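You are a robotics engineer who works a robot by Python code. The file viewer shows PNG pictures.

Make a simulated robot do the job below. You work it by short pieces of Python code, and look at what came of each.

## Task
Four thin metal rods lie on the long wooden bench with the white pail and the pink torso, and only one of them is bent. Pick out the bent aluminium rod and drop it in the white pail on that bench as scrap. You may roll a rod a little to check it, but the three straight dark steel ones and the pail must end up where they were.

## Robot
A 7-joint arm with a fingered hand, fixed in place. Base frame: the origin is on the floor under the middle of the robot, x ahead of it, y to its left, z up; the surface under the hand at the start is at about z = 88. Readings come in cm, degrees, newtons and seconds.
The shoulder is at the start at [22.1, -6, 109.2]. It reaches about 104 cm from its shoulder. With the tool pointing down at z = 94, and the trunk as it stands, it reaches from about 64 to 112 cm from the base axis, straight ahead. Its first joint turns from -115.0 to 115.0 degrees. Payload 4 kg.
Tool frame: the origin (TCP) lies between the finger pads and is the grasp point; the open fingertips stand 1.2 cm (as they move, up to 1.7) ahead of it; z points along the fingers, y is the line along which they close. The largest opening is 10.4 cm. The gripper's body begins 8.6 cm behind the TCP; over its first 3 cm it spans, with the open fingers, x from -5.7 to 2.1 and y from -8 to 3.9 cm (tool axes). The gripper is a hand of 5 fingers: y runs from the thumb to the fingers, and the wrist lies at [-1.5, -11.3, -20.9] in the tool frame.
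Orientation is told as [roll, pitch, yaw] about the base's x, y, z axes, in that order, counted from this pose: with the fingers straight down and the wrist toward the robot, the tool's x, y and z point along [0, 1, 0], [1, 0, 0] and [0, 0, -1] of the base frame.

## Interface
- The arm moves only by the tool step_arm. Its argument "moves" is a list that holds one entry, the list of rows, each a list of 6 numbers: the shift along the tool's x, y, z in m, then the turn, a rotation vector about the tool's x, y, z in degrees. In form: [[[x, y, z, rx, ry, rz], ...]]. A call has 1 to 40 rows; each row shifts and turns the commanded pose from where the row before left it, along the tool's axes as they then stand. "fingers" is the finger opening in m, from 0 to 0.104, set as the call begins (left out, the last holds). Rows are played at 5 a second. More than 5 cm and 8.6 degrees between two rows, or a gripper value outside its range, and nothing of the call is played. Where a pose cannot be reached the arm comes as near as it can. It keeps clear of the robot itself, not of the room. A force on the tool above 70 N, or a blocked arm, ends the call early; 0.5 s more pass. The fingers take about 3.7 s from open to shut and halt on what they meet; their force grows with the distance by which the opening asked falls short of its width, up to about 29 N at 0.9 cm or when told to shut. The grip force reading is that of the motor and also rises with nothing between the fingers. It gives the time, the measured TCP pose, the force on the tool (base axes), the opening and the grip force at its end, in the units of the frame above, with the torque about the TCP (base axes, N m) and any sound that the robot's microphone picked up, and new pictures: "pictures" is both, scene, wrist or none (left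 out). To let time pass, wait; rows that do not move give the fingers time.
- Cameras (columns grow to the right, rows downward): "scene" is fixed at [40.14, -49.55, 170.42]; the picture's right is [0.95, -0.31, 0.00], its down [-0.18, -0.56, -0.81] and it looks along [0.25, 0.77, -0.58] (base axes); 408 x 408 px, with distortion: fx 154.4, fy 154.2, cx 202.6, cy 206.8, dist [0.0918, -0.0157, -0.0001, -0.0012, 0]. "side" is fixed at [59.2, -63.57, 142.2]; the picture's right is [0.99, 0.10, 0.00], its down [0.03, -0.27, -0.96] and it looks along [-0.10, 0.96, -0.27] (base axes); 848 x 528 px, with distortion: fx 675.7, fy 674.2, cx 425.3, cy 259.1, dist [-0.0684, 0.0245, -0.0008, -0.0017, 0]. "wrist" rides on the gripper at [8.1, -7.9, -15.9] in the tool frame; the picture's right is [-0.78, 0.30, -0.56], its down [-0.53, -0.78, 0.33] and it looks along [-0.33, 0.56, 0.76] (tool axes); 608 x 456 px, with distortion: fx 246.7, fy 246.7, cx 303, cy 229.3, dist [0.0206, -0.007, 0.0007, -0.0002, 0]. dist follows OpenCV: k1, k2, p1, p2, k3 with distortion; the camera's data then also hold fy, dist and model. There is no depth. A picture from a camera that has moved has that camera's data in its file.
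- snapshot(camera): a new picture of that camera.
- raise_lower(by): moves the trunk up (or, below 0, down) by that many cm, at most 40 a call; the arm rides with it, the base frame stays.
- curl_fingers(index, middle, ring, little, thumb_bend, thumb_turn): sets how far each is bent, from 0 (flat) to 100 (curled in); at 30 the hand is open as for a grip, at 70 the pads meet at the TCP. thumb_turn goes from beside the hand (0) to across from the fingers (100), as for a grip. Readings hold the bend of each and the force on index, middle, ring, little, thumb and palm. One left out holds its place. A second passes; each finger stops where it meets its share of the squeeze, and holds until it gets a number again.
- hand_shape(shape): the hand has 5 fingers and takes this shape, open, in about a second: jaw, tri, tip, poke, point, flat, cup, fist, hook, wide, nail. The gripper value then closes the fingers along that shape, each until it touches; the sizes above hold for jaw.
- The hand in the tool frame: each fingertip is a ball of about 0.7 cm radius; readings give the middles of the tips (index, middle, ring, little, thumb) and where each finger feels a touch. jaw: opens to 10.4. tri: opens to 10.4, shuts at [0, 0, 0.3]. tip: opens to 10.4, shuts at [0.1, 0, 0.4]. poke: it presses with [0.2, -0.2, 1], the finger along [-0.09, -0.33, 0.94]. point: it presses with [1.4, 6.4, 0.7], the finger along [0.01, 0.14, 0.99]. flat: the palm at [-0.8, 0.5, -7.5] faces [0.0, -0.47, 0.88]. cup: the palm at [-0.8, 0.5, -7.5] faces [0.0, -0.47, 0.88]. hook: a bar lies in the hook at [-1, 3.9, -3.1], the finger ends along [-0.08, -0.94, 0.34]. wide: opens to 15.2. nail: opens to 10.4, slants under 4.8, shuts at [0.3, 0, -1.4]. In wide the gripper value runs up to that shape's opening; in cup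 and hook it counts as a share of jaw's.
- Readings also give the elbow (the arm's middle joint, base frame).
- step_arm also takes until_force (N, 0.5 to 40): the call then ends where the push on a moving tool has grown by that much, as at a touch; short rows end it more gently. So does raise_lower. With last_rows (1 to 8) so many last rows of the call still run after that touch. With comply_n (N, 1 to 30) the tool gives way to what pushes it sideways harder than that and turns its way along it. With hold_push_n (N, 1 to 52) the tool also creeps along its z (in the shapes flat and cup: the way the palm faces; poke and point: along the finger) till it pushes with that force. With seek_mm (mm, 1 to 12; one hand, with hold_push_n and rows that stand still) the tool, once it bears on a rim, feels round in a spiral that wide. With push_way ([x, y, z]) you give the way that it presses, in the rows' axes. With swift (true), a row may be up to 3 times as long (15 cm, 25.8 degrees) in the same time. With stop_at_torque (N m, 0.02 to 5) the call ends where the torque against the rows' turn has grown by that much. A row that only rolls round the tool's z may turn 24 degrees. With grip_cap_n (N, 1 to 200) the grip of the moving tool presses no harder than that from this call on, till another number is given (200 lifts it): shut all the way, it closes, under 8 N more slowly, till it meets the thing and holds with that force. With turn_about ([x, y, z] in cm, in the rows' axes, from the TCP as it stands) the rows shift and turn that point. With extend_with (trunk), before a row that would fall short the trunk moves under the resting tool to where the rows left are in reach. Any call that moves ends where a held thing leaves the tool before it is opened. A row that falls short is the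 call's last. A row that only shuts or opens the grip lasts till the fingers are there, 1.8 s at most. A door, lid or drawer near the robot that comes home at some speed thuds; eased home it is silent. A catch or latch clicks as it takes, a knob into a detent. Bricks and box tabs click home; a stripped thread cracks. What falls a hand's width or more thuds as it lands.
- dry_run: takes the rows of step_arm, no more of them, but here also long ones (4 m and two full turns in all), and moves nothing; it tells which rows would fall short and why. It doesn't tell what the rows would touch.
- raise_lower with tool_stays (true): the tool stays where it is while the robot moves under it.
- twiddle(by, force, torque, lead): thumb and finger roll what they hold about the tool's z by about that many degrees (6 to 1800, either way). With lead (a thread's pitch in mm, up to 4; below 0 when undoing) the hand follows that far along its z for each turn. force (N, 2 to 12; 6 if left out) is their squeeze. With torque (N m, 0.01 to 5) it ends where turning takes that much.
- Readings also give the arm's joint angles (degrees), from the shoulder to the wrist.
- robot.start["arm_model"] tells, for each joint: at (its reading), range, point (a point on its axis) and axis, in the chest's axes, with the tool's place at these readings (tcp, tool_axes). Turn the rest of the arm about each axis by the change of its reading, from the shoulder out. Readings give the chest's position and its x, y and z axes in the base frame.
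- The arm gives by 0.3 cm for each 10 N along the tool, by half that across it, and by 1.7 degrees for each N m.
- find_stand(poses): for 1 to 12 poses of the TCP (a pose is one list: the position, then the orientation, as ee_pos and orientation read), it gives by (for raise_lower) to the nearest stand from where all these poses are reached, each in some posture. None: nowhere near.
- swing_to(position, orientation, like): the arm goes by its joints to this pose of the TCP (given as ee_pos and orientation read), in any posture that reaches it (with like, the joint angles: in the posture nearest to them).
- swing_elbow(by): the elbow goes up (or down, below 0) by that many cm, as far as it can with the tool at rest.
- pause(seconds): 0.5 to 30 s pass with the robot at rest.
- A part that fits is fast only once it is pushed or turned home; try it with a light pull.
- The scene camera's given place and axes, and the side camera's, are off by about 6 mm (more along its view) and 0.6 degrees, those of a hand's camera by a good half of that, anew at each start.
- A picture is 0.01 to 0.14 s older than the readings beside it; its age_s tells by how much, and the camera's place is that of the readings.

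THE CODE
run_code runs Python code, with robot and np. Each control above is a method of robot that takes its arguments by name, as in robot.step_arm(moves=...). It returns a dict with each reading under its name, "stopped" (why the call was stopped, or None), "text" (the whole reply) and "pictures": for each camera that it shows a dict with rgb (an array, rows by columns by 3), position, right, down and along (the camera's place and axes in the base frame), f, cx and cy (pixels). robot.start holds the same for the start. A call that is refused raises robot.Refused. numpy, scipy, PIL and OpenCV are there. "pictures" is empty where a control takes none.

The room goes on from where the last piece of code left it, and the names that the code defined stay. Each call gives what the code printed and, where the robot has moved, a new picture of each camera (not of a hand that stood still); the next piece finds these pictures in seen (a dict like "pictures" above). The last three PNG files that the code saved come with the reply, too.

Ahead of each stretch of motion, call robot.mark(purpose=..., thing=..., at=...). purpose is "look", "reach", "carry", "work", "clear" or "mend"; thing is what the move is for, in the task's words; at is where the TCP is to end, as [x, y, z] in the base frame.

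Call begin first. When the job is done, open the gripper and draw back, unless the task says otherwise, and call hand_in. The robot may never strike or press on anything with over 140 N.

Request:
begin()

```text
The code runs in /workdir/runs/start0.
clock: 0.0
ee_pos: [73.32, -7.66, 129.69]
orientation: [0.0, 0.1, 0.1]
contact_force: [0.2, -0.5, 0.6]
torque: [0.0, 0.01, -0.01]
width: 10.36
grip_force: 0.0
shape: jaw
bend: [30.0, 30.0, 30.0, 30.0, 30.0, 97.0]
finger forces: [0.1, 0.1, 0.0, 0.0, 0.0, 0.0]
fingertips: [[0.65, 5.83, 0.36], [-1.07, 5.87, 0.41], [-2.85, 5.87, 0.0], [-4.36, 5.71, -1.9], [0.04, -5.9, 0.22]]
joint angles: [-2.2, -2.6, -6.5, 100.2, 3.2, 45.6, -5.8]
elbow: [24.09, -6.45, 151.78]
trunk travel left (down, up): [-62.7, 28.3]
chest position: [22.21, -0.02, 109.17]
chest axes: [[1.0, 0.0002, -0.0008], [-0.0002, 1.0, 0.0002], [0.0008, -0.0002, 1.0]]
at 0 s; pictures: scene, wrist, side
```

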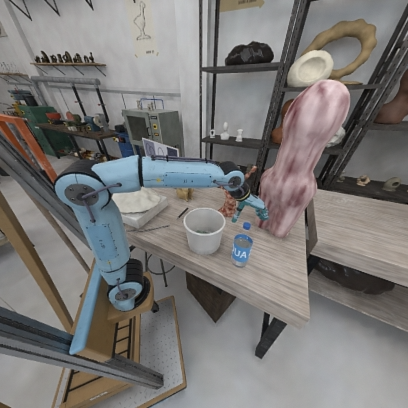

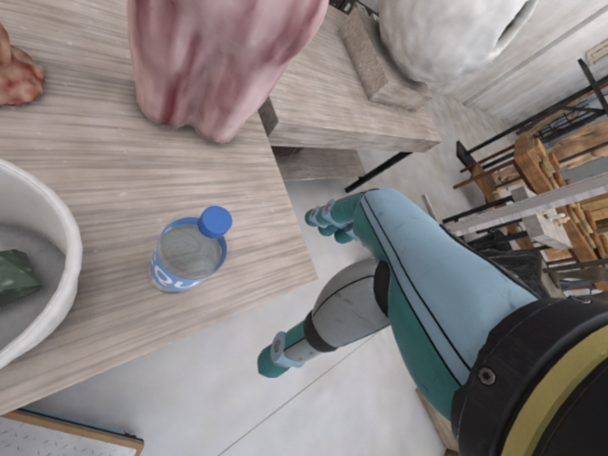

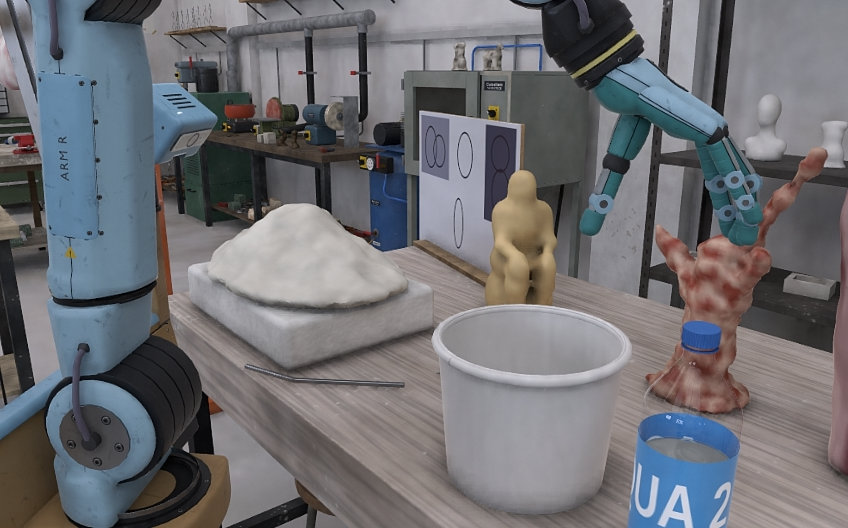

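```python
from PIL import Image
import cv2
print(robot.start.keys())
P=robot.start['pictures']
for k,v in P.items():
    print(k,{a:b for a,b in v.items() if a!='rgb'})
def crop(img,box,s,name):
    Image.fromarray(img).crop(box).resize(((box[2]-box[0])*s,(box[3]-box[1])*s),Image.BICUBIC).save(name)
crop(P['scene']['rgb'],(100,160,260,280),7,'a.png')
crop(P['side']['rgb'],(220,310,460,430),5,'b.png')
print(robot.start['arm_model'])
```

```text
dict_keys(['stopped', 'text', 'clock', 'ee_pos', 'orientation', 'contact_force', 'torque', 'width', 'grip_force', 'shape', 'bend', 'finger forces', 'fingertips', 'joint angles', 'elbow', 'trunk travel left (down, up)', 'chest position', 'chest axes', 'pictures', 'arm_model'])
scene {'position': array([ 40.14, -49.55, 170.42]), 'right': array([ 0.9508, -0.3097,  0.    ]), 'down': array([-0.181 , -0.5558, -0.8114]), 'along': array([ 0.2513,  0.7715, -0.5846]), 'f': 154.4, 'cx': 202.6, 'cy': 206.8, 'fy': 154.2, 'dist': array([ 0.0918, -0.0157, -0.0001, -0.0012,  0.    ]), 'model': 'radial', 'age_s': 0.028}
wrist {'position': array([ 65.48,   0.46, 145.62]), 'right': array([ 0.2979, -0.7756,  0.5564]), 'down': array([-0.7763, -0.5361, -0.3315]), 'along': array([ 0.5554, -0.3332, -0.762 ]), 'f': 246.7, 'cx': 303.0, 'cy': 229.3, 'fy': 246.7, 'dist': array([ 0.0206, -0.007 ,  0.0007, -0.0002,  0.    ]), 'model': 'radial', 'age_s': 0.022}
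side {'position': array([ 59.2 , -63.57, 142.2 ]), 'right': array([0.9948, 0.1017, 0.    ]), 'down': array([ 0.0273, -0.2669, -0.9633]), 'along': array([-0.098 ,  0.9583, -0.2683]), 'f': 675.7, 'cx': 425.3, 'cy': 259.1, 'fy': 674.2, 'dist': array([-0.0684,  0.0245, -0.0008, -0.0017,  0.    ]), 'model': 'radial', 'age_s': 0.05}
{'at': [-2.24, -2.61, -6.47, 100.16, 3.2, 45.56, -5.79], 'range': [[-112.0, 112.0], [-18.0, 155.0], [-147.0, 147.0], [2.0, 147.0], [-164.0, 164.0], [-115.0, 115.0], [-172.0, 172.0]], 'point': [[-0.08, -5.98, -9.95], [-0.08, -5.97, 0.05], [-0.67, -5.99, 12.76], [1.95, -6.33, 42.59], [14.36, -7.26, 44.99], [39.64, -9.11, 41.64], [43.86, -9.11, 36.05]], 'axis': [[0.0008, -0.0002, -1.0], [-0.0391, 0.9992, -0.0003], [-0.0462, -0.0015, 0.9989], [0.0736, 0.9973, 0.0049], [0.9887, -0.0723, -0.131], [0.0807, 0.9949, 0.0603], [0.6023, -0.0005, -0.7983]], 'slides': [False, False, False, False, False, False, False], 'tcp': [51.0, -7.62, 20.72], 'tool_axes': [[0.0002, 1.0, -0.0005], [1.0, -0.0002, 0.0006], [0.0006, -0.0005, -1.0]]}
at 0 s; pictures: a.png, b.png
```

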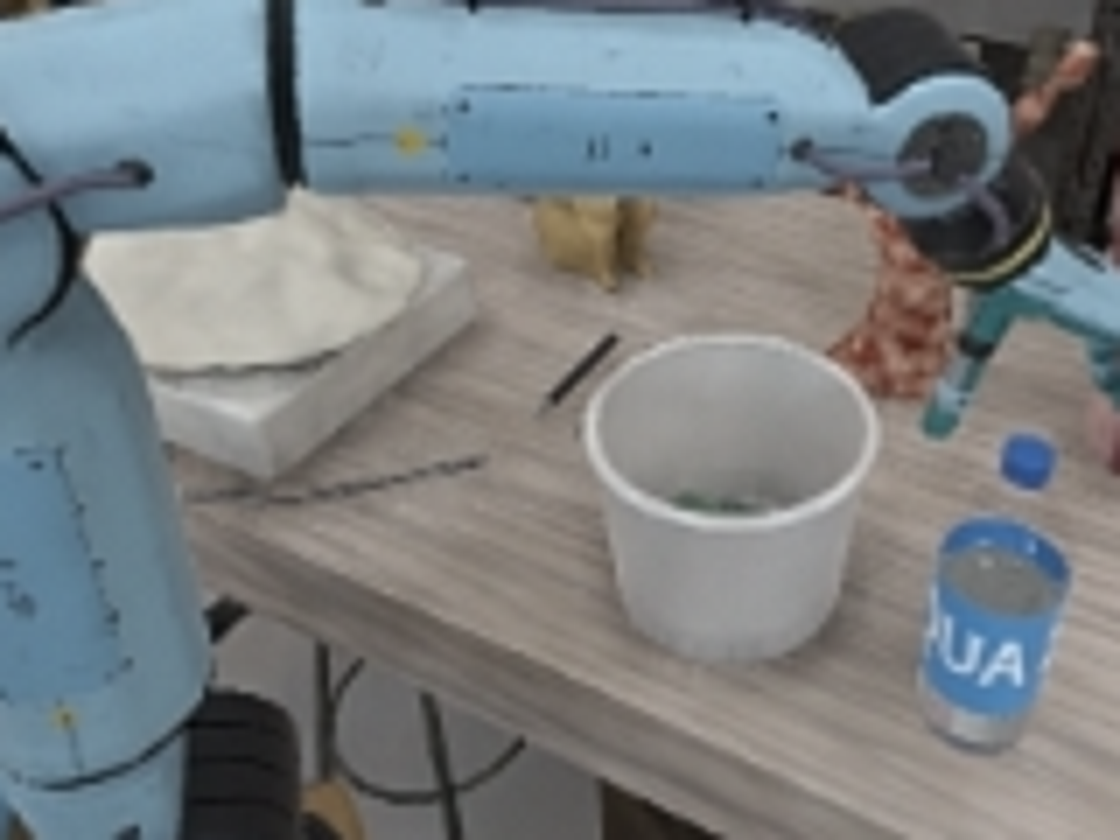

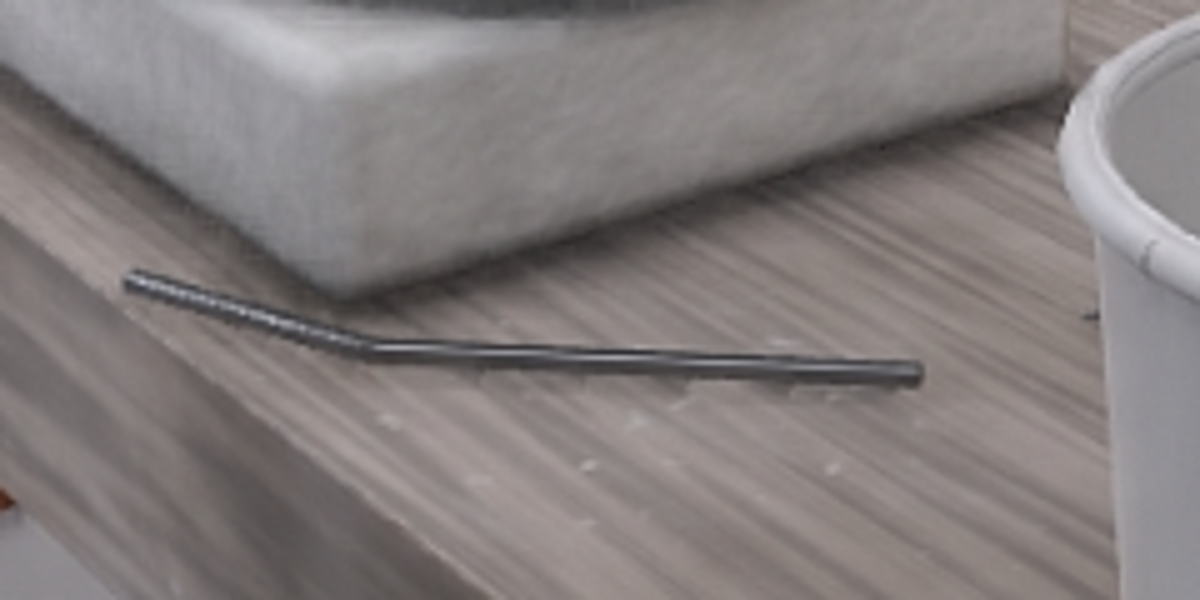

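```python
def ray(c,u,v):
    K=np.array([[c['f'],0,c['cx']],[0,c.get('fy',c['f']),c['cy']],[0,0,1]])
    p=cv2.undistortPointsIter(np.array([[[u,v]]],float),K,np.array(c['dist']),None,None,(3,100,1e-9))[0,0]
    d=c['right']*p[0]+c['down']*p[1]+c['along']
    return np.array(c['position'],float),d/np.linalg.norm(d)
def onz(c,u,v,z):
    o,d=ray(c,u,v); return o+d*(z-o[2])/d[2]
def proj(c,X):
    X=np.atleast_2d(np.array(X,float))-c['position']
    Q=np.stack([X@c['right'],X@c['down'],X@c['along']],1)
    K=np.array([[c['f'],0,c['cx']],[0,c.get('fy',c['f']),c['cy']],[0,0,1]])
    return cv2.projectPoints(Q,np.zeros(3),np.zeros(3),K,np.array(c['dist']))[0][:,0]
def tri(*obs):
    A=np.zeros((3,3));b=np.zeros(3);rs=[]
    for c,u,v in obs:
        o,d=ray(c,u,v);M=np.eye(3)-np.outer(d,d);A+=M;b+=M@o;rs.append((o,M))
    X=np.linalg.solve(A,b)
    return X.round(2),[round(float(np.linalg.norm(M@(X-o))),2) for o,M in rs]
S=P['scene'];D=P['side'];W=P['wrist']
def a(u,v): return (S,100+(u+.5)/7-.5,160+(v+.5)/7-.5)
def b(u,v): return (D,220+(u+.5)/5-.5,310+(v+.5)/5-.5)
print('rod R',tri(a(485,460),b(922,373)))
print('rod bend',tri(a(280,499),b(368,349)))
print('slab corner',tri(a(268,482),b(342,300)))
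print('slab corner top',tri(a(268,420),b(335,75)))
print('slab corner2',tri(a(477,320),b(1065,85)))
print('pen tip',tri(a(535,417),b(1085,317)))
print('cap',tri(a(1028,452),(D,701,328),(W,216,219)))
for z in (88,88.3,89):
    print(z,[onz(*b(u,v),z).round(1) for u,v in [(125,280),(368,349),(922,373)]])
    print(z,[onz(*a(u,v),z).round(1) for u,v in [(280,499),(485,460)]])
crop(P['side']['rgb'],(400,240,848,528),3,'b.png')
crop(P['scene']['rgb'],(90,130,330,340),5,'a.png')
crop(P['wrist']['rgb'],(0,0,608,456),2,'c.png')
```

```text
rod R (array([43.69, 43.72, 88.72]), [0.85, 0.85])
rod bend (array([22.49, 46.44, 87.17]), [1.1, 1.1])
slab corner (array([21.4 , 47.8 , 88.56]), [0.87, 0.87])
slab corner top (array([23.39, 44.2 , 99.2 ]), [0.34, 0.34])
slab corner2 (array([46.39, 69.71, 89.65]), [0.81, 0.81])
pen tip (array([49.6 , 48.03, 89.41]), [0.29, 0.29])
cap (array([ 79.45,  -0.76, 118.06]), [0.53, 0.4, 0.16])
88 [array([12.8, 50.7, 88. ]), array([23.8, 45.9, 88. ]), array([44.1, 46.1, 88. ])]
88 [array([21.8, 44.7, 88. ]), array([43. , 43.9, 88. ])]
88.3 [array([13. , 50.1, 88.3]), array([24. , 45.3, 88.3]), array([44.2, 45.5, 88.3])]
88.3 [array([21.9, 44.3, 88.3]), array([42.9, 43.6, 88.3])]
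89 [array([13.6, 48.6, 89. ]), array([24.4, 43.9, 89. ]), array([44.4, 44.1, 89. ])]
89 [array([22. , 43.5, 89. ]), array([42.9, 42.8, 89. ])]
at 0 s; pictures: b.png, a.png, c.png
```

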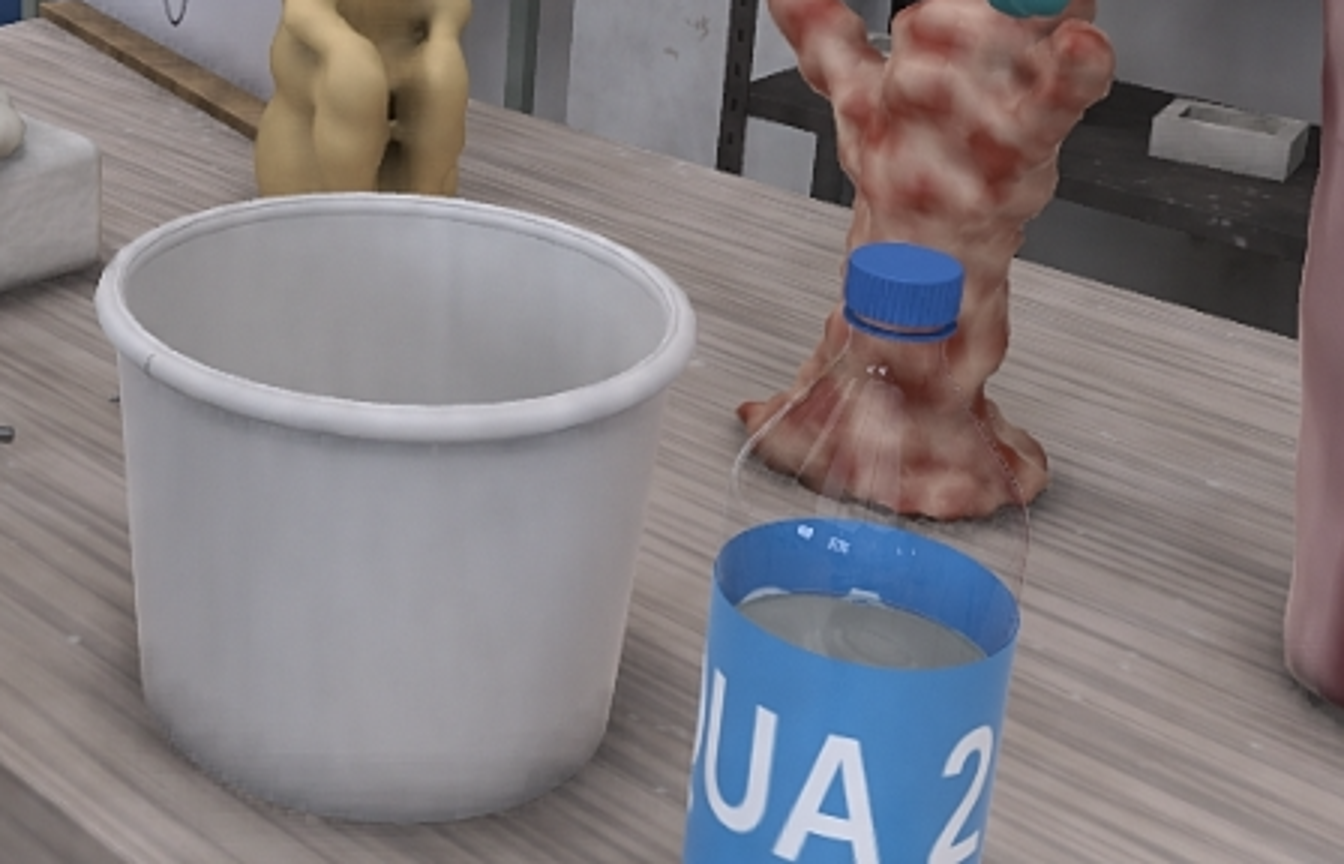

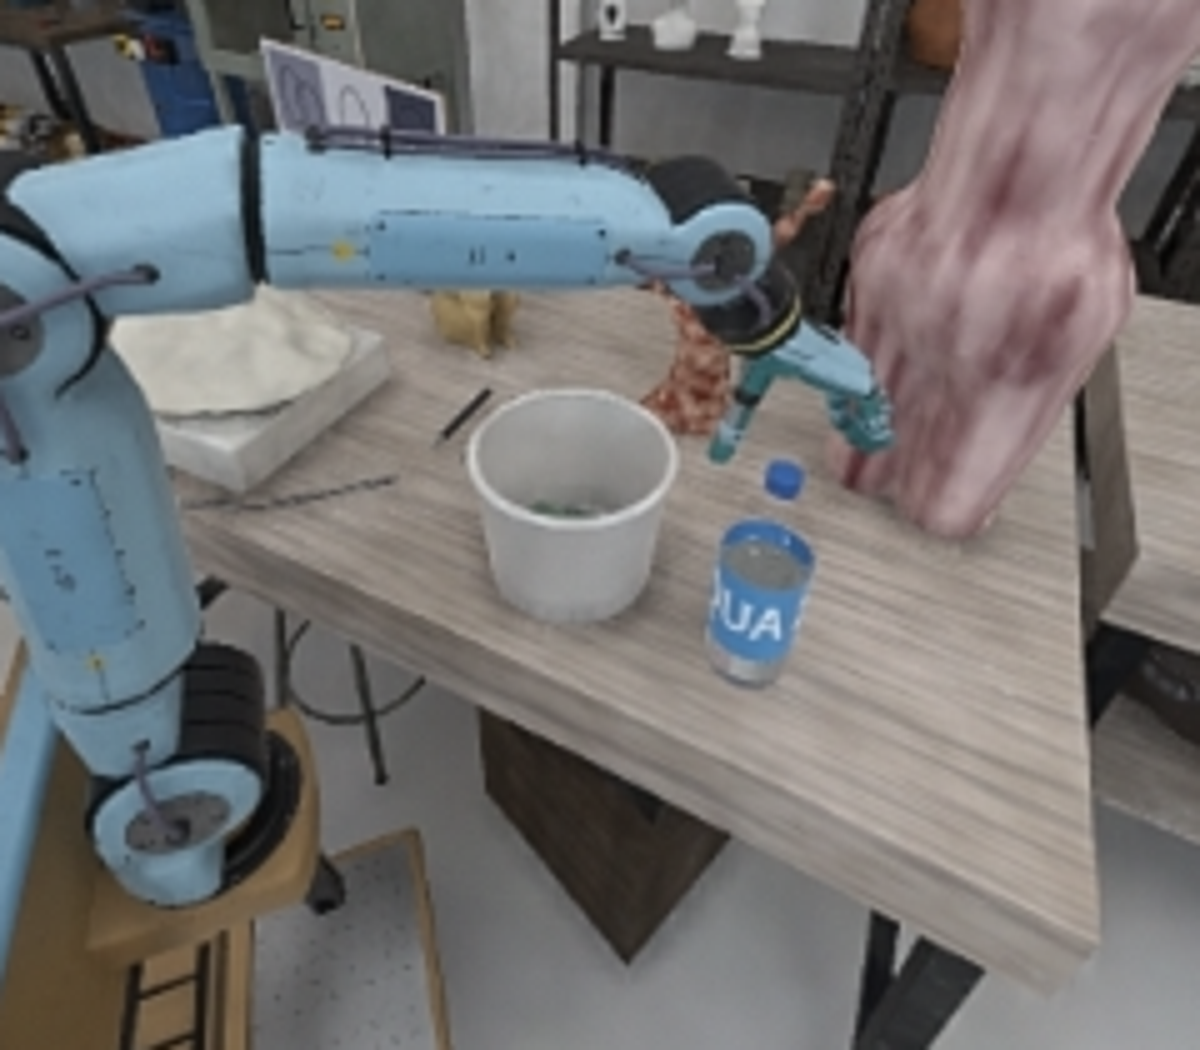

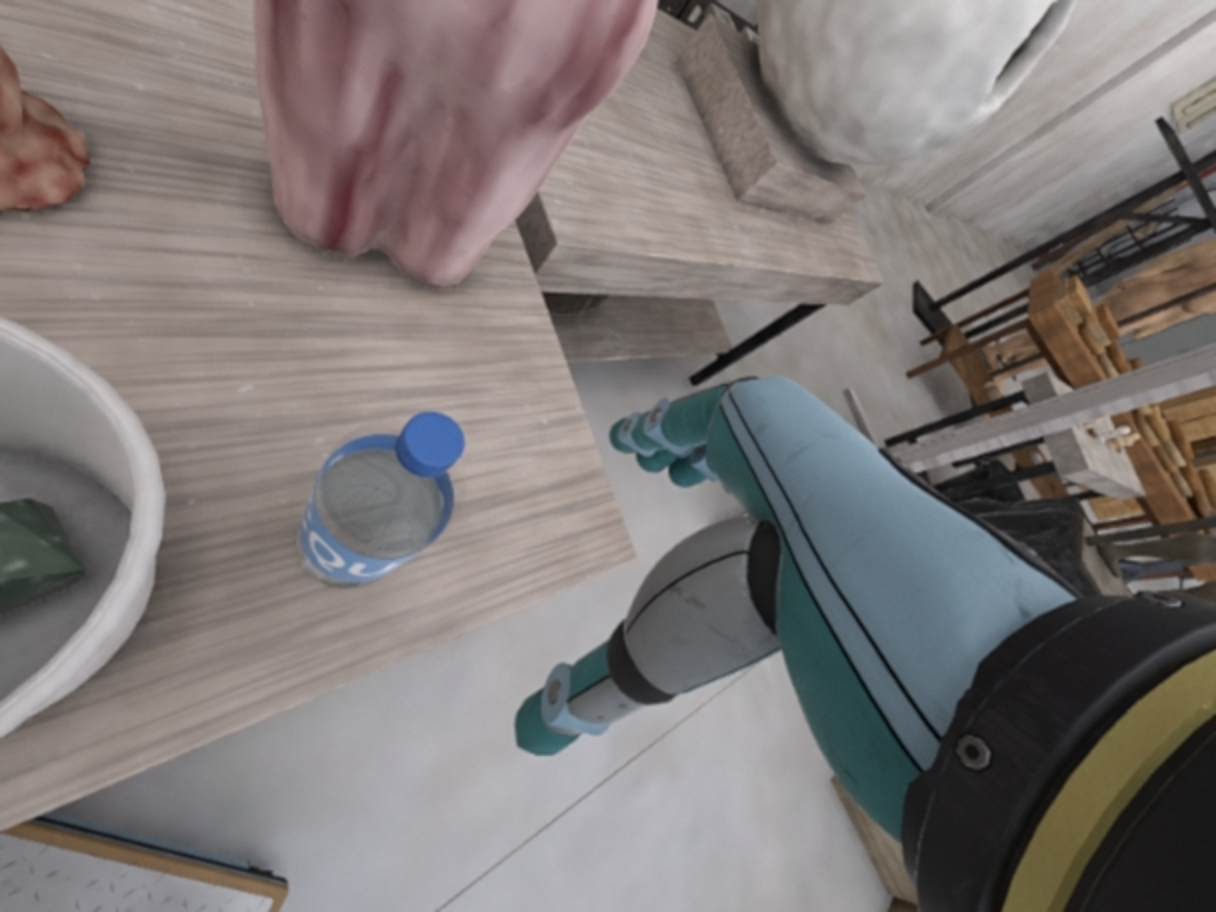

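```python
from scipy.optimize import least_squares
def b3(u,v): return (D,400+(u+.5)/3-.5,240+(v+.5)/3-.5)
rimD=[b3(*p) for p in [(96,300),(130,245),(230,203),(370,191),(520,210),(640,258),(695,325),(660,385),(560,428),(420,440),(270,421),(150,372)]]
rimS=[a(*p) for p in [(583,430),(610,372),(670,342),(735,334),(810,348),(865,390),(879,432),(855,485),(790,520),(725,528),(650,512),(600,474)]]
def res(p,obs):
    return [np.linalg.norm(onz(*o,p[2])[:2]-p[:2])-p[3] for o in obs]
r=least_squares(res,[63,17,108,13],args=(rimD+rimS,));print(r.x,np.round(r.fun,1))
for z in (107,108,109,110,111):
  for ob in (rimD,rimS):
    r=least_squares(lambda p:res(np.array([p[0],p[1],z,p[2]]),ob),[63,17,13]);print(z,r.x.round(1),np.std(r.fun).round(2))
bot=[b3(*p) for p in [(146,700),(190,765),(280,810),(390,822),(500,808),(580,770),(607,725)]]
r=least_squares(lambda p:res(np.array([p[0],p[1],88,p[2]]),bot),[63,17,10]);print('bottom',r.x.round(1),np.std(r.fun).round(2))
print('edge',[onz(*o,88).round(1) for o in [b(0,215),b(250,400),b(500,595),(W,317,279),(W,0,414)]])
print('slab',[onz(*o,88).round(1) for o in [b(342,300),b(1065,85),b(0,65),(D,188,298)]])
print('red fig',onz(*b3(900,500),88), onz(*b3(740,420),88),onz(*b3(1048,470),88), tri((D,818,155),a(1082,55)),tri((D,660,228),a(850,190)))
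print('yellow',onz(*a(600,275),88))
print('torso',[onz(W,u,v,88).round(1) for u,v in [(140,112),(175,127),(222,143)]])
print('pen',onz(*a(535,417),88.4),onz(*a(617,337),88.4),onz(*a(578,432),88.4))
```

```text
[ 63.89861028  18.9900596  108.67568657  13.13860798] [-0.9 -0.7  0.2  0.9  0.8  0.4  0.2  0.3  0.7  0.7  0.4 -0.4  0.3  0.3
 -0.2 -0.5 -0.6 -0.8 -0.8 -0.5 -0.2  0.   0.2  0.2]
107 [64.7 23.2 14. ] 0.45
107 [64.  20.8 13.3] 0.07
108 [64.5 20.7 13.6] 0.43
108 [63.6 19.7 13. ] 0.07
109 [64.4 18.2 13.2] 0.42
109 [63.2 18.6 12.8] 0.07
110 [64.2 15.8 12.8] 0.41
110 [62.9 17.5 12.6] 0.07
111 [64.1 13.3 12.4] 0.4
111 [62.5 16.4 12.4] 0.07
bottom [64.5 21.5 11. ] 0.16
edge [array([ 5.5, 56.1, 88. ]), array([20.8, 41.4, 88. ]), array([33., 29., 88.]), array([ 95.6, -34.6,  88. ]), array([52.6,  7.7, 88. ])]
slab [array([21.6, 49.9, 88. ]), array([46.6, 75. , 88. ]), array([-1.1, 72.3, 88. ]), array([-15.7,  87.9,  88. ])]
red fig [95.03315539 42.20872385 88.        ] [88.11676498 52.00912407 88.        ] [104.79931118  46.63817254  88.        ] (array([104.13,  34.65, 131.12]), [0.57, 0.57]) (array([ 83.33,  38.01, 119.01]), [1.24, 1.24])
yellow [63.54786005 77.18223776 88.        ]
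torso [array([108.6,  25.8,  88. ]), array([111.1,  18.6,  88. ]), array([116.2,   7.9,  88. ])]
pen [49.44952073 49.01825717 88.4       ] [62.22015344 61.50140653 88.4       ] [53.64005204 44.85069618 88.4       ]
at 0 s; pictures: none, as the robot has not moved
```

```python
from scipy.spatial.transform import Rotation as Rot, Slerp
R0=np.array([[0,1,0],[1,0,0],[0,0,-1.]]).T
def Rof(o): return Rot.from_euler('xyz',o,degrees=True).as_matrix()@R0
def Oof(R): return Rot.from_matrix(R@R0.T).as_euler('xyz',degrees=True)
def rows_of(p,R,poses):
    rows=[];p=np.array(p,float)
    for q,Q in poses:
        q=np.array(q,float)
        rows.append([float(x) for x in np.r_[R.T@(q-p)/100,Rot.from_matrix(R.T@Q).as_rotvec(degrees=True)]])
        p,R=q,Q
    return rows
def show(r): print(r['text'])
cur=robot.start
sh=np.array([22.1,-6])
def arc(a_,rad,z,yaw): return (np.r_[sh+rad*np.array([np.cos(np.radians(a_)),np.sin(np.radians(a_))]),z],Rof([0,0,yaw]))
def ease(n):
    t=np.linspace(0,1,n+1)[1:]; return 0.5*t+0.5*(t*t*(3-2*t))
p1=[arc(-1.9+s*52,51.25,129.7-3*s*s,s*55) for s in ease(14)]
p2=[arc(50.1+s*32,51.25,126.7-(8*s+20*s*s),55+s*35) for s in ease(14)]
rows1=rows_of(cur['ee_pos'],Rof(cur['orientation']),p1)
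rows12=rows_of(cur['ee_pos'],Rof(cur['orientation']),p1+p2)
print(p1[-1][0],p2[-1][0],max(np.linalg.norm(r[:3]) for r in rows12))
print(robot.dry_run(moves=[rows_of(cur['ee_pos'],Rof(cur['orientation']),p1+p2+[([29,45,88],Rof([0,0,90]))])])['text'])
def wcam(p,R):
    c=dict(W);c['position']=np.array(p)+R@np.array([8.1,-7.9,-15.9]);c['right']=R@np.array([-0.78,0.30,-0.56]);c['down']=R@np.array([-0.53,-0.78,0.33]);c['along']=R@np.array([-0.33,0.56,0.76]);return c
print(proj(wcam(*p1[-1]),[[64,19.5,89],[64,19.5,108],[60,45,88],[43,45,88],[29,45,88]]))
print(proj(wcam(*p2[-1]),[[60,45,88],[43,45,88],[29,45,88],[23,45,88],[13,50,88]]))
```

```text
[ 54.97429362  33.31721403 126.7       ] [29.14403298 44.76360999 98.7       ] 0.04145066583576748
every row is in reach
fingertips at the last pose, as now bent (base frame): [[28.5, 50.9, 87.8], [30.2, 51.0, 87.7], [31.9, 51.0, 88.1], [33.4, 50.8, 90.0], [29.1, 39.2, 87.9]]
[[246.55499101 373.81823665]
 [298.8456108  388.92699241]
 [211.77498263 252.2397885 ]
 [113.47934048 258.93190896]
 [ -9.21046111 267.30106073]]
[[421.76865984 382.30856675]
 [339.14390147 338.23830657]
 [246.57446558 289.34004345]
 [196.45887308 263.14106979]
 [130.87174289 172.1384332 ]]
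at 0 s; pictures: scene, wrist, side
```

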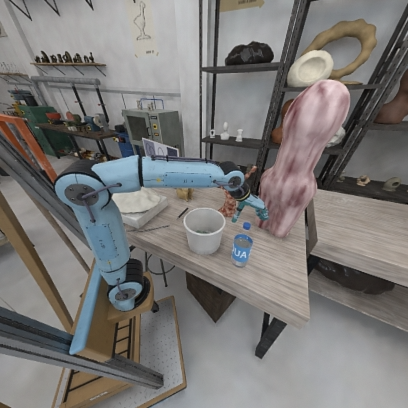

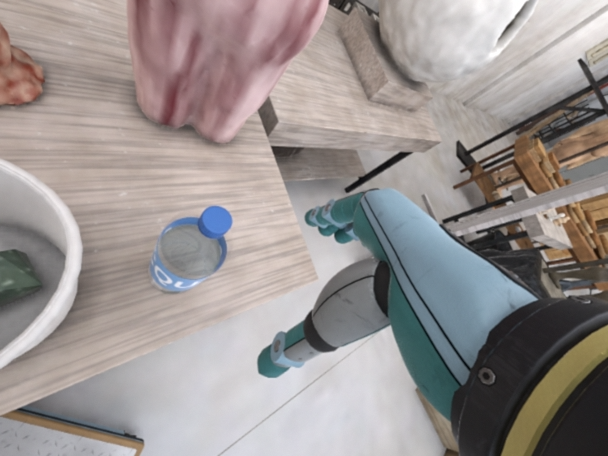

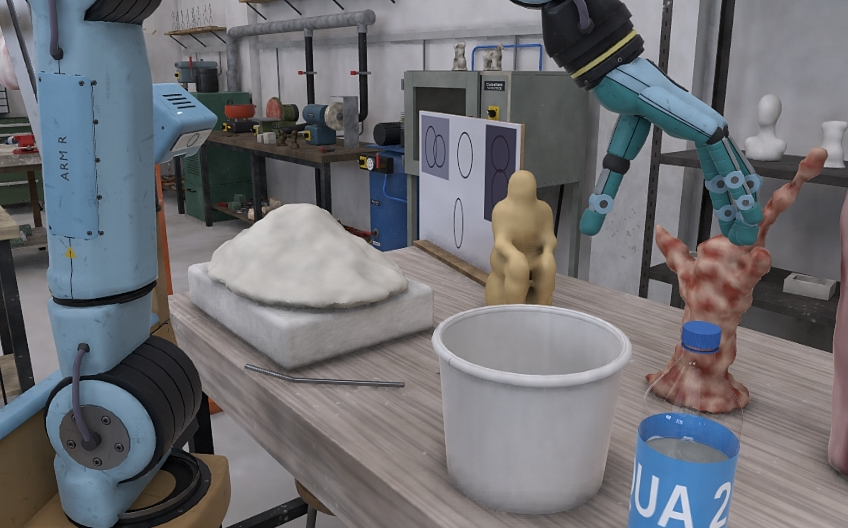

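```python
robot.mark(purpose="reach",thing="bent aluminium rod",at=[29,45,89])
r=robot.hand_shape(shape="nail");show(r)
cur=robot.step_arm(moves=[rows1],fingers=0.024);show(cur)
cmd=p1[-1]
```

```text
clock: 0.9
ee_pos: [73.31, -7.68, 129.7]
orientation: [0.0, 0.1, 0.1]
contact_force: [0.3, -0.7, -0.2]
torque: [0.01, 0.01, 0.02]
width: 10.34
grip_force: 0.1
shape: nail
bend: [31.0, 90.0, 92.0, 92.0, 30.0, 97.0]
finger forces: [0.1, 0.0, 0.1, 0.1, 0.0, 0.1]
fingertips: [[0.15, 5.78, 0.36], [-0.85, -0.39, -4.19], [-2.45, -0.82, -5.03], [-3.63, -1.01, -5.53], [0.04, -5.9, 0.22]]
joint angles: [-2.2, -2.6, -6.5, 100.1, 3.2, 45.6, -5.8]
elbow: [24.09, -6.45, 151.78]
trunk travel left (down, up): [-62.7, 28.3]
chest position: [22.21, -0.03, 109.17]
chest axes: [[1.0, 0.0, -0.0008], [0.0, 1.0, 0.0002], [0.0008, -0.0002, 1.0]]
clock: 5.1
ee_pos: [54.72, 33.38, 126.92]
orientation: [0.1, -0.3, 54.8]
contact_force: [0.8, 1.1, -0.6]
torque: [-0.02, -0.01, 0.02]
width: 2.28
grip_force: 0.1
shape: nail
bend: [71.0, 93.0, 95.0, 96.0, 50.0, 100.0]
finger forces: [0.0, 0.0, 0.0, 0.0, 0.1, 0.0]
fingertips: [[0.18, 1.85, -1.45], [-0.84, -0.3, -4.61], [-2.5, -0.63, -5.51], [-3.58, -0.85, -6.2], [0.22, -1.93, -1.44]]
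joint angles: [-27.0, -2.5, 19.2, 104.3, 9.0, 41.5, -13.1]
elbow: [23.17, -4.38, 151.72]
joints allow a turn about the tool's z of: [130.0, -130.0]
trunk travel left (down, up): [-62.7, 28.3]
chest position: [22.2, 0.02, 109.17]
chest axes: [[1.0, 0.0, -0.0007], [0.0, 1.0, -0.0001], [0.0007, 0.0001, 1.0]]
at 5 s; pictures: scene, wrist, side
```

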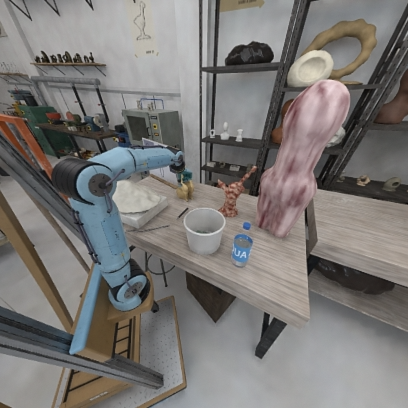

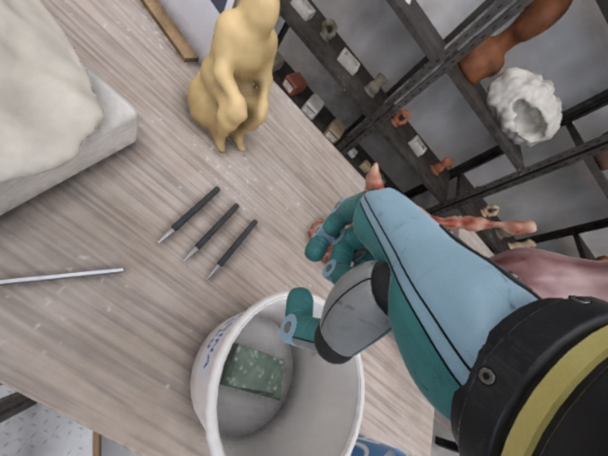

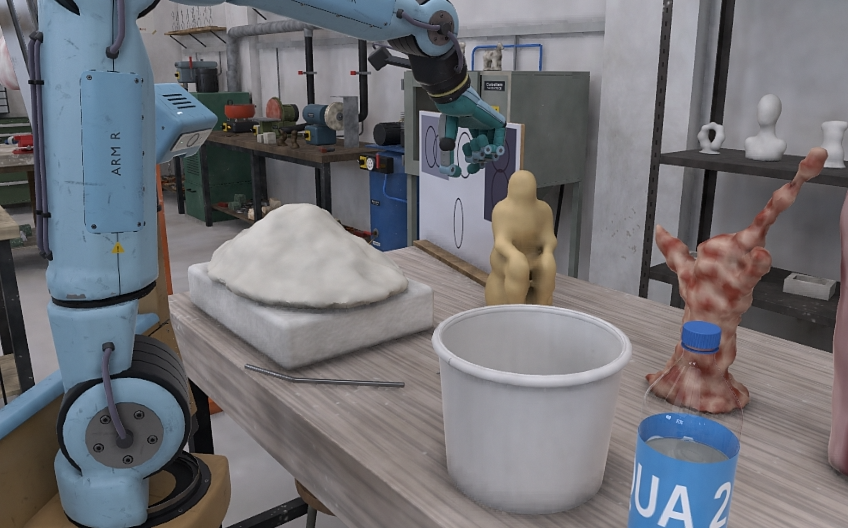

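```python
W1=seen['wrist'];D1=seen['side'];S1=seen['scene'];r1=cur
crop(W1['rgb'],(0,160,400,456),3,'a.png')
crop(D1['rgb'],(400,80,540,200),8,'b.png')
print(tri((W1,123,269.5),b(922,373)),tri((W1,123,269.5),b(922,373),a(485,460)))
print(tri((W1,158,243),b(1085,317)))
print(onz(W1,0,282,88.4),onz(W1,123,269.5,88.4),onz(W1,0,216,88),onz(W1,136,142,88))
def tips(r): return np.array(r['ee_pos'])+np.array(r['fingertips'])@Rof(r['orientation']).T
print((proj(D1,tips(cur))-[400,80]+.5)*8, proj(W1,tips(cur)))
```

```text
(array([44.22, 43.24, 89.37]), [0.32, 0.32]) (array([43.78, 43.29, 89.  ]), [0.13, 0.8, 0.91])
(array([49.62, 47.79, 89.62]), [0.25, 0.25])
[29.64562854 43.14165291 88.4       ] [43.91546931 43.39572571 88.4       ] [28.75785276 53.56109855 88.        ] [46.52490376 71.28686874 88.        ]
[[561.19930661 721.07130531]
 [535.67663314 562.33325966]
 [600.27591083 519.53641748]
 [643.34178887 484.89700427]
 [429.83128379 744.80653596]] [[317.20967411 249.66646094]
 [349.92644231 272.13766218]
 [377.87635701 286.598646  ]
 [398.18401387 296.24543266]
 [302.0929176  294.63136544]]
at 5 s; pictures: a.png, b.png
```

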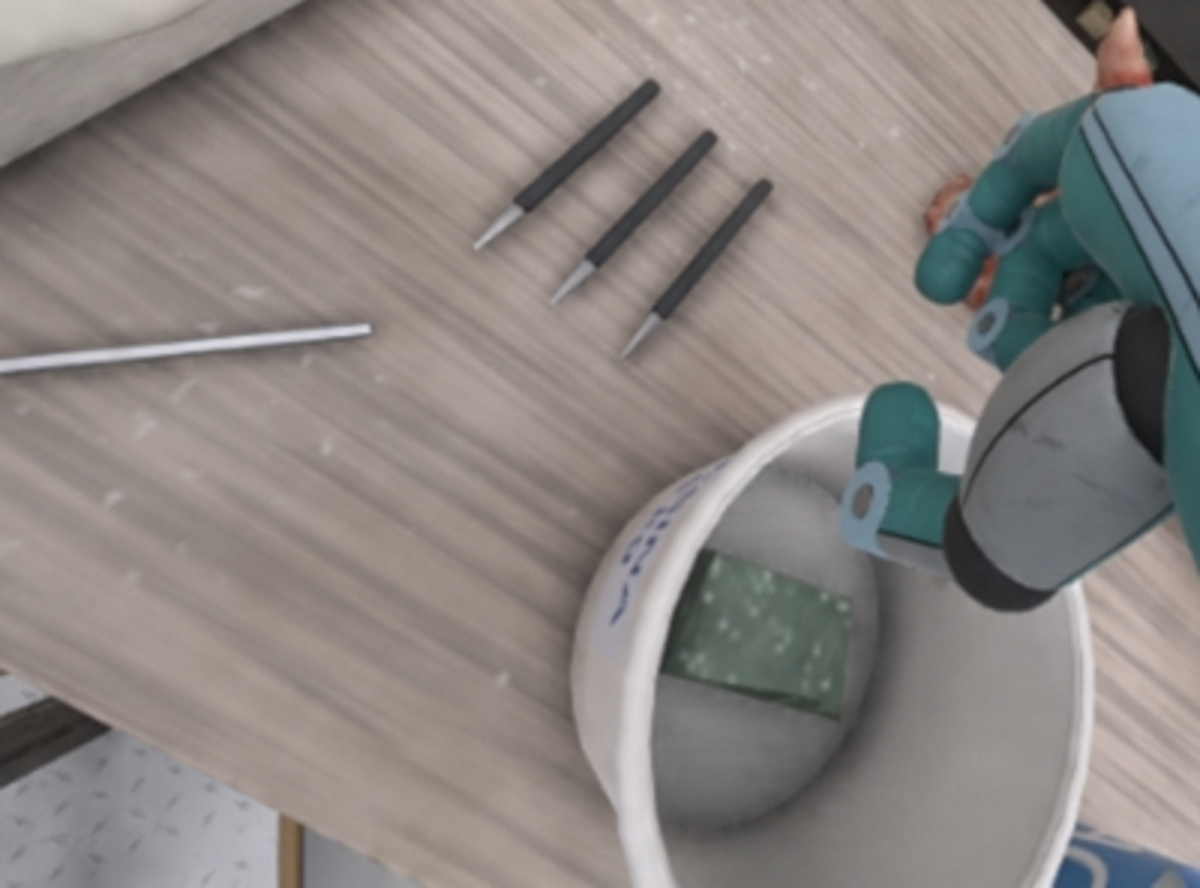

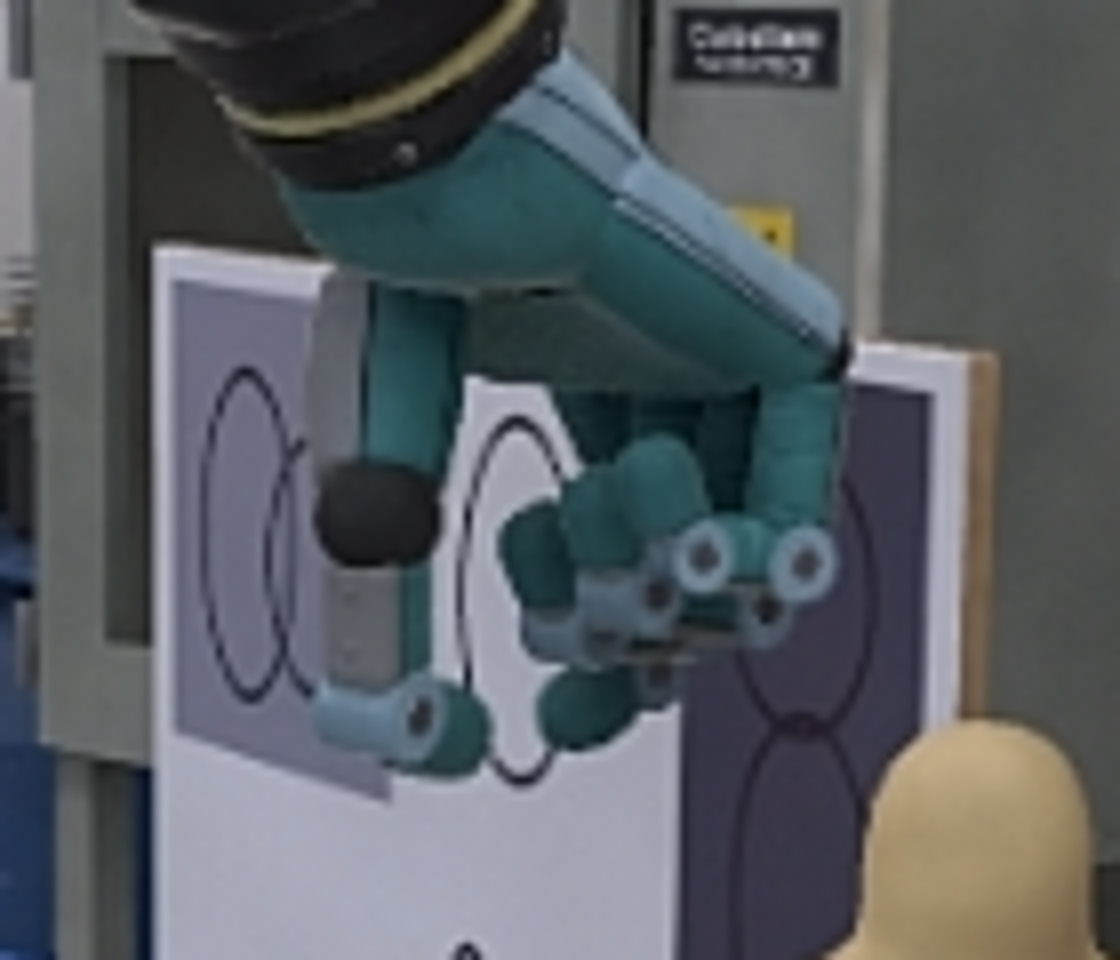

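```python
tgt=np.array([29.0,43.3]);v=tgt-sh;A=np.degrees(np.arctan2(v[1],v[0]));Rr=np.linalg.norm(v)
p2=[arc(50.1+(A-50.1)*(1-(1-s)**1.6),51.25+(Rr-51.25)*s,126.7-(12*s+20.2*s*s),55+(1-(1-s)**1.6)*36) for s in ease(14)]
rows=rows_of(*cmd,p2);print(max(np.linalg.norm(r[:3]) for r in rows),[p[0].round(1) for p in p2])
cur=robot.step_arm(moves=[rows]);show(cur);cmd=p2[-1]
```

```text
0.03921560742703053 [array([ 53.4,  34.5, 126.1]), array([ 51.4,  35.9, 125.3]), array([ 49. ,  37.3, 124.1]), array([ 46.4,  38.7, 122.6]), array([ 43.6,  40. , 120.7]), array([ 40.8,  41.1, 118.4]), array([ 38.1,  41.9, 115.6]), array([ 35.7,  42.5, 112.6]), array([ 33.6,  42.9, 109.4]), array([ 31.9,  43.2, 106. ]), array([ 30.6,  43.3, 102.7]), array([29.7, 43.3, 99.5]), array([29.2, 43.3, 96.7]), array([29. , 43.3, 94.5])]
clock: 8.4
ee_pos: [28.91, 43.19, 94.36]
orientation: [0.0, 0.1, 90.9]
contact_force: [-0.2, 0.2, 0.4]
torque: [0.0, -0.01, 0.03]
width: 2.28
grip_force: 0.1
shape: nail
bend: [71.0, 93.0, 95.0, 96.0, 50.0, 100.0]
finger forces: [0.0, 0.0, 0.0, 0.1, 0.0, 0.0]
fingertips: [[0.18, 1.85, -1.45], [-0.84, -0.3, -4.61], [-2.5, -0.63, -5.51], [-3.58, -0.85, -6.2], [0.22, -1.93, -1.44]]
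joint angles: [-53.3, 23.0, 28.0, 133.3, 9.5, -10.1, -24.9]
elbow: [32.56, 11.26, 146.66]
joints allow a turn about the tool's z of: [20.0, -220.0]
trunk travel left (down, up): [-62.7, 28.3]
chest position: [22.21, -0.05, 109.11]
chest axes: [[1.0, 0.0, -0.0007], [0.0, 1.0, -0.0005], [0.0007, 0.0005, 1.0]]
at 8 s; pictures: scene, wrist, side
```

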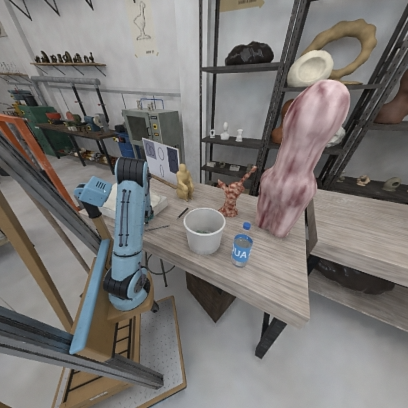

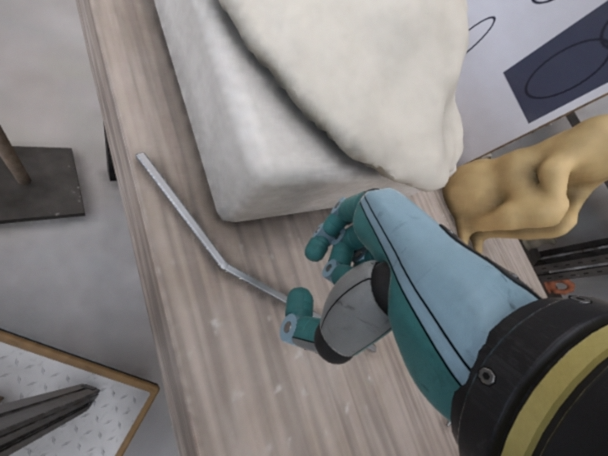

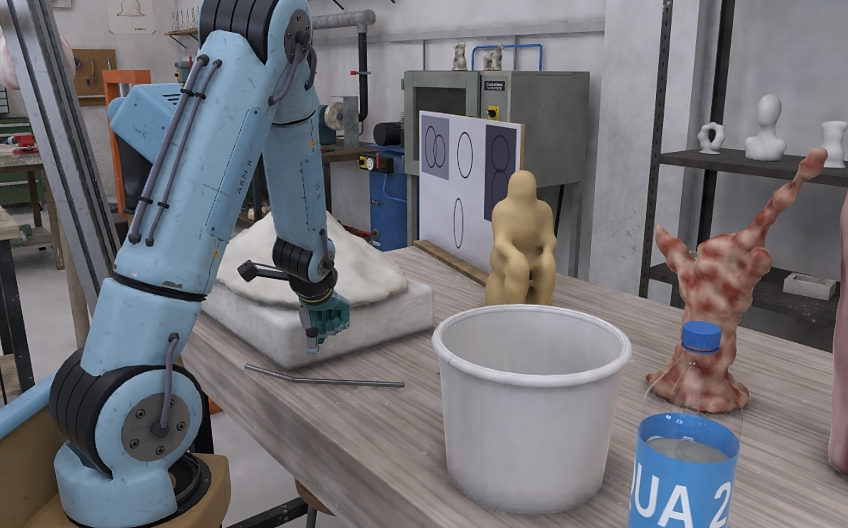

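```python
W2=seen['wrist'];D2=seen['side'];r2=cur
crop(W2['rgb'],(120,130,400,370),4,'a.png')
crop(D2['rgb'],(230,280,420,400),6,'b.png')
print((proj(D2,tips(cur))-[230,280]+.5)*6)
for z in (88,88.4,88.8,89.2):
    print(z,[onz(W2,u,v,z).round(2) for u,v in [(140,155),(224,266),(285,299),(374,349)]],onz(W1,0,282,z).round(2),onz(W1,123,269.5,z).round(2))
print(tri((W2,140,155),b(125,280)),tri((W2,224,266),b(368,349)),tri((W2,374,349),(W1,123,269.5)))
```

```text
[[521.60254323 379.53121104]
 [533.51080139 307.71673206]
 [586.29729674 284.60199951]
 [620.82686463 266.04111557]
 [488.67279045 430.25526737]]
88 [array([13.28, 48.04, 88.  ]), array([24.34, 43.15, 88.  ]), array([31.25, 43.32, 88.  ]), array([44.38, 43.49, 88.  ])] [29.54 43.23 88.  ] [43.92 43.48 88.  ]
88.4 [array([13.41, 47.81, 88.4 ]), array([24.27, 43.01, 88.4 ]), array([31.07, 43.18, 88.4 ]), array([43.96, 43.35, 88.4 ])] [29.65 43.14 88.4 ] [43.92 43.4  88.4 ]
88.8 [array([13.55, 47.58, 88.8 ]), array([24.21, 42.87, 88.8 ]), array([30.88, 43.03, 88.8 ]), array([43.54, 43.2 , 88.8 ])] [29.75 43.06 88.8 ] [43.91 43.31 88.8 ]
89.2 [array([13.68, 47.35, 89.2 ]), array([24.14, 42.73, 89.2 ]), array([30.69, 42.89, 89.2 ]), array([43.11, 43.05, 89.2 ])] [29.85 42.97 89.2 ] [43.91 43.22 89.2 ]
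(array([14.03, 47.11, 89.7 ]), [0.18, 0.18]) (array([24.42, 42.86, 89.33]), [0.33, 0.33]) (array([43.92, 43.36, 88.44]), [0.03, 0.03])
at 8 s; pictures: a.png, b.png
```

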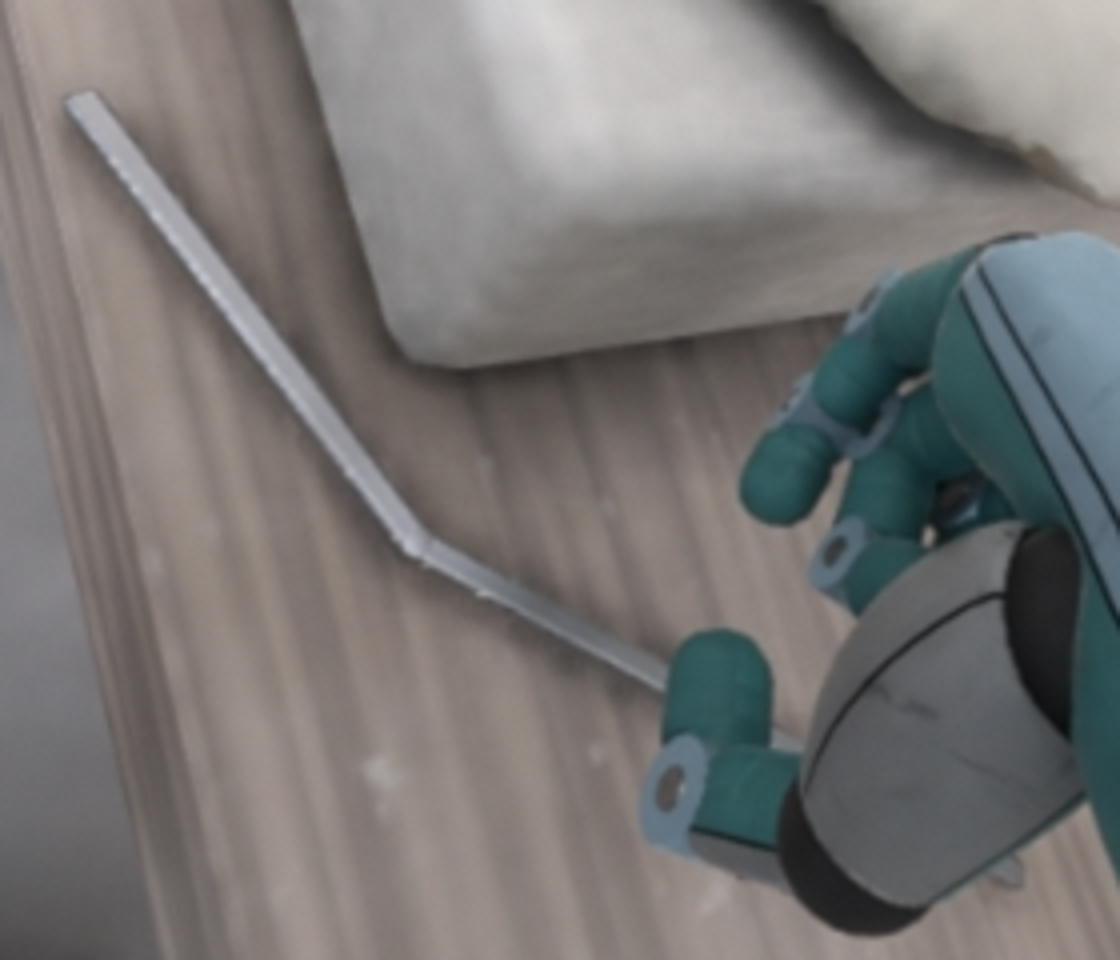

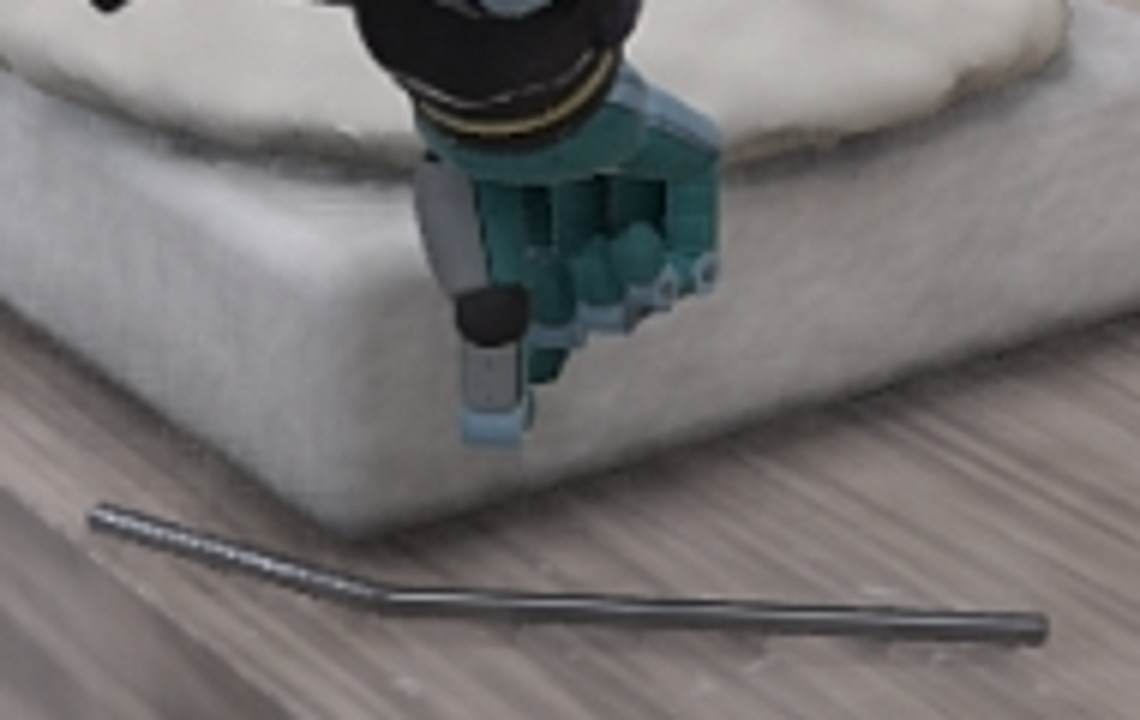

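```python
Rg=Rof([0,0,91]);g=np.array([28.7,43.28])
ps=[(np.r_[cmd[0][:2]+(g-cmd[0][:2])*min(1,s*1.5),94.5-5.9*s],Rg) for s in (0.25,0.55,0.82,1.0)]
cur=robot.step_arm(moves=[rows_of(*cmd,ps)],fingers=0.020);cmd=ps[-1];print(cur['ee_pos'],cur['contact_force'],cur['stopped'])
if abs(cur['contact_force'][2])<2.5:
    ps=[(np.r_[g,88.6-0.25*i],Rg) for i in range(1,10)]
    cur=robot.step_arm(moves=[rows_of(*cmd,ps)],until_force=3)
show(cur)
```

```text
[28.78, 43.36, 88.49] [-0.1, 0.8, 0.7] None
clock: 11.6
ee_pos: [28.85, 43.23, 87.37]
orientation: [0.0, 0.0, 90.9]
contact_force: [-1.2, 1.5, 1.1]
torque: [0.02, 0.04, 0.0]
width: 1.95
grip_force: 0.0
shape: nail
bend: [72.0, 93.0, 95.0, 96.0, 50.0, 100.0]
finger forces: [1.2, 0.0, 0.0, 0.1, 0.1, 0.1]
fingertips: [[0.28, 1.69, -1.49], [-0.84, -0.3, -4.61], [-2.5, -0.63, -5.51], [-3.71, -0.84, -6.21], [0.16, -1.81, -1.49]]
touch: [[0.54, 1.25, -0.64], -, -, -, -]
joint angles: [-55.0, 33.6, 26.2, 133.9, 9.5, -20.9, -28.2]
elbow: [35.91, 16.61, 142.61]
joints allow a turn about the tool's z of: [30.0, -230.0]
trunk travel left (down, up): [-62.7, 28.3]
chest position: [22.21, -0.04, 109.12]
chest axes: [[1.0, 0.0, -0.0007], [0.0, 1.0, -0.0005], [0.0007, 0.0005, 1.0]]
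stopped in row 7: the force on the tool changed by as much as was asked; the commanded pose now lies on the row's line, as far along as the tool got
at 12 s; pictures: scene, wrist, side
```

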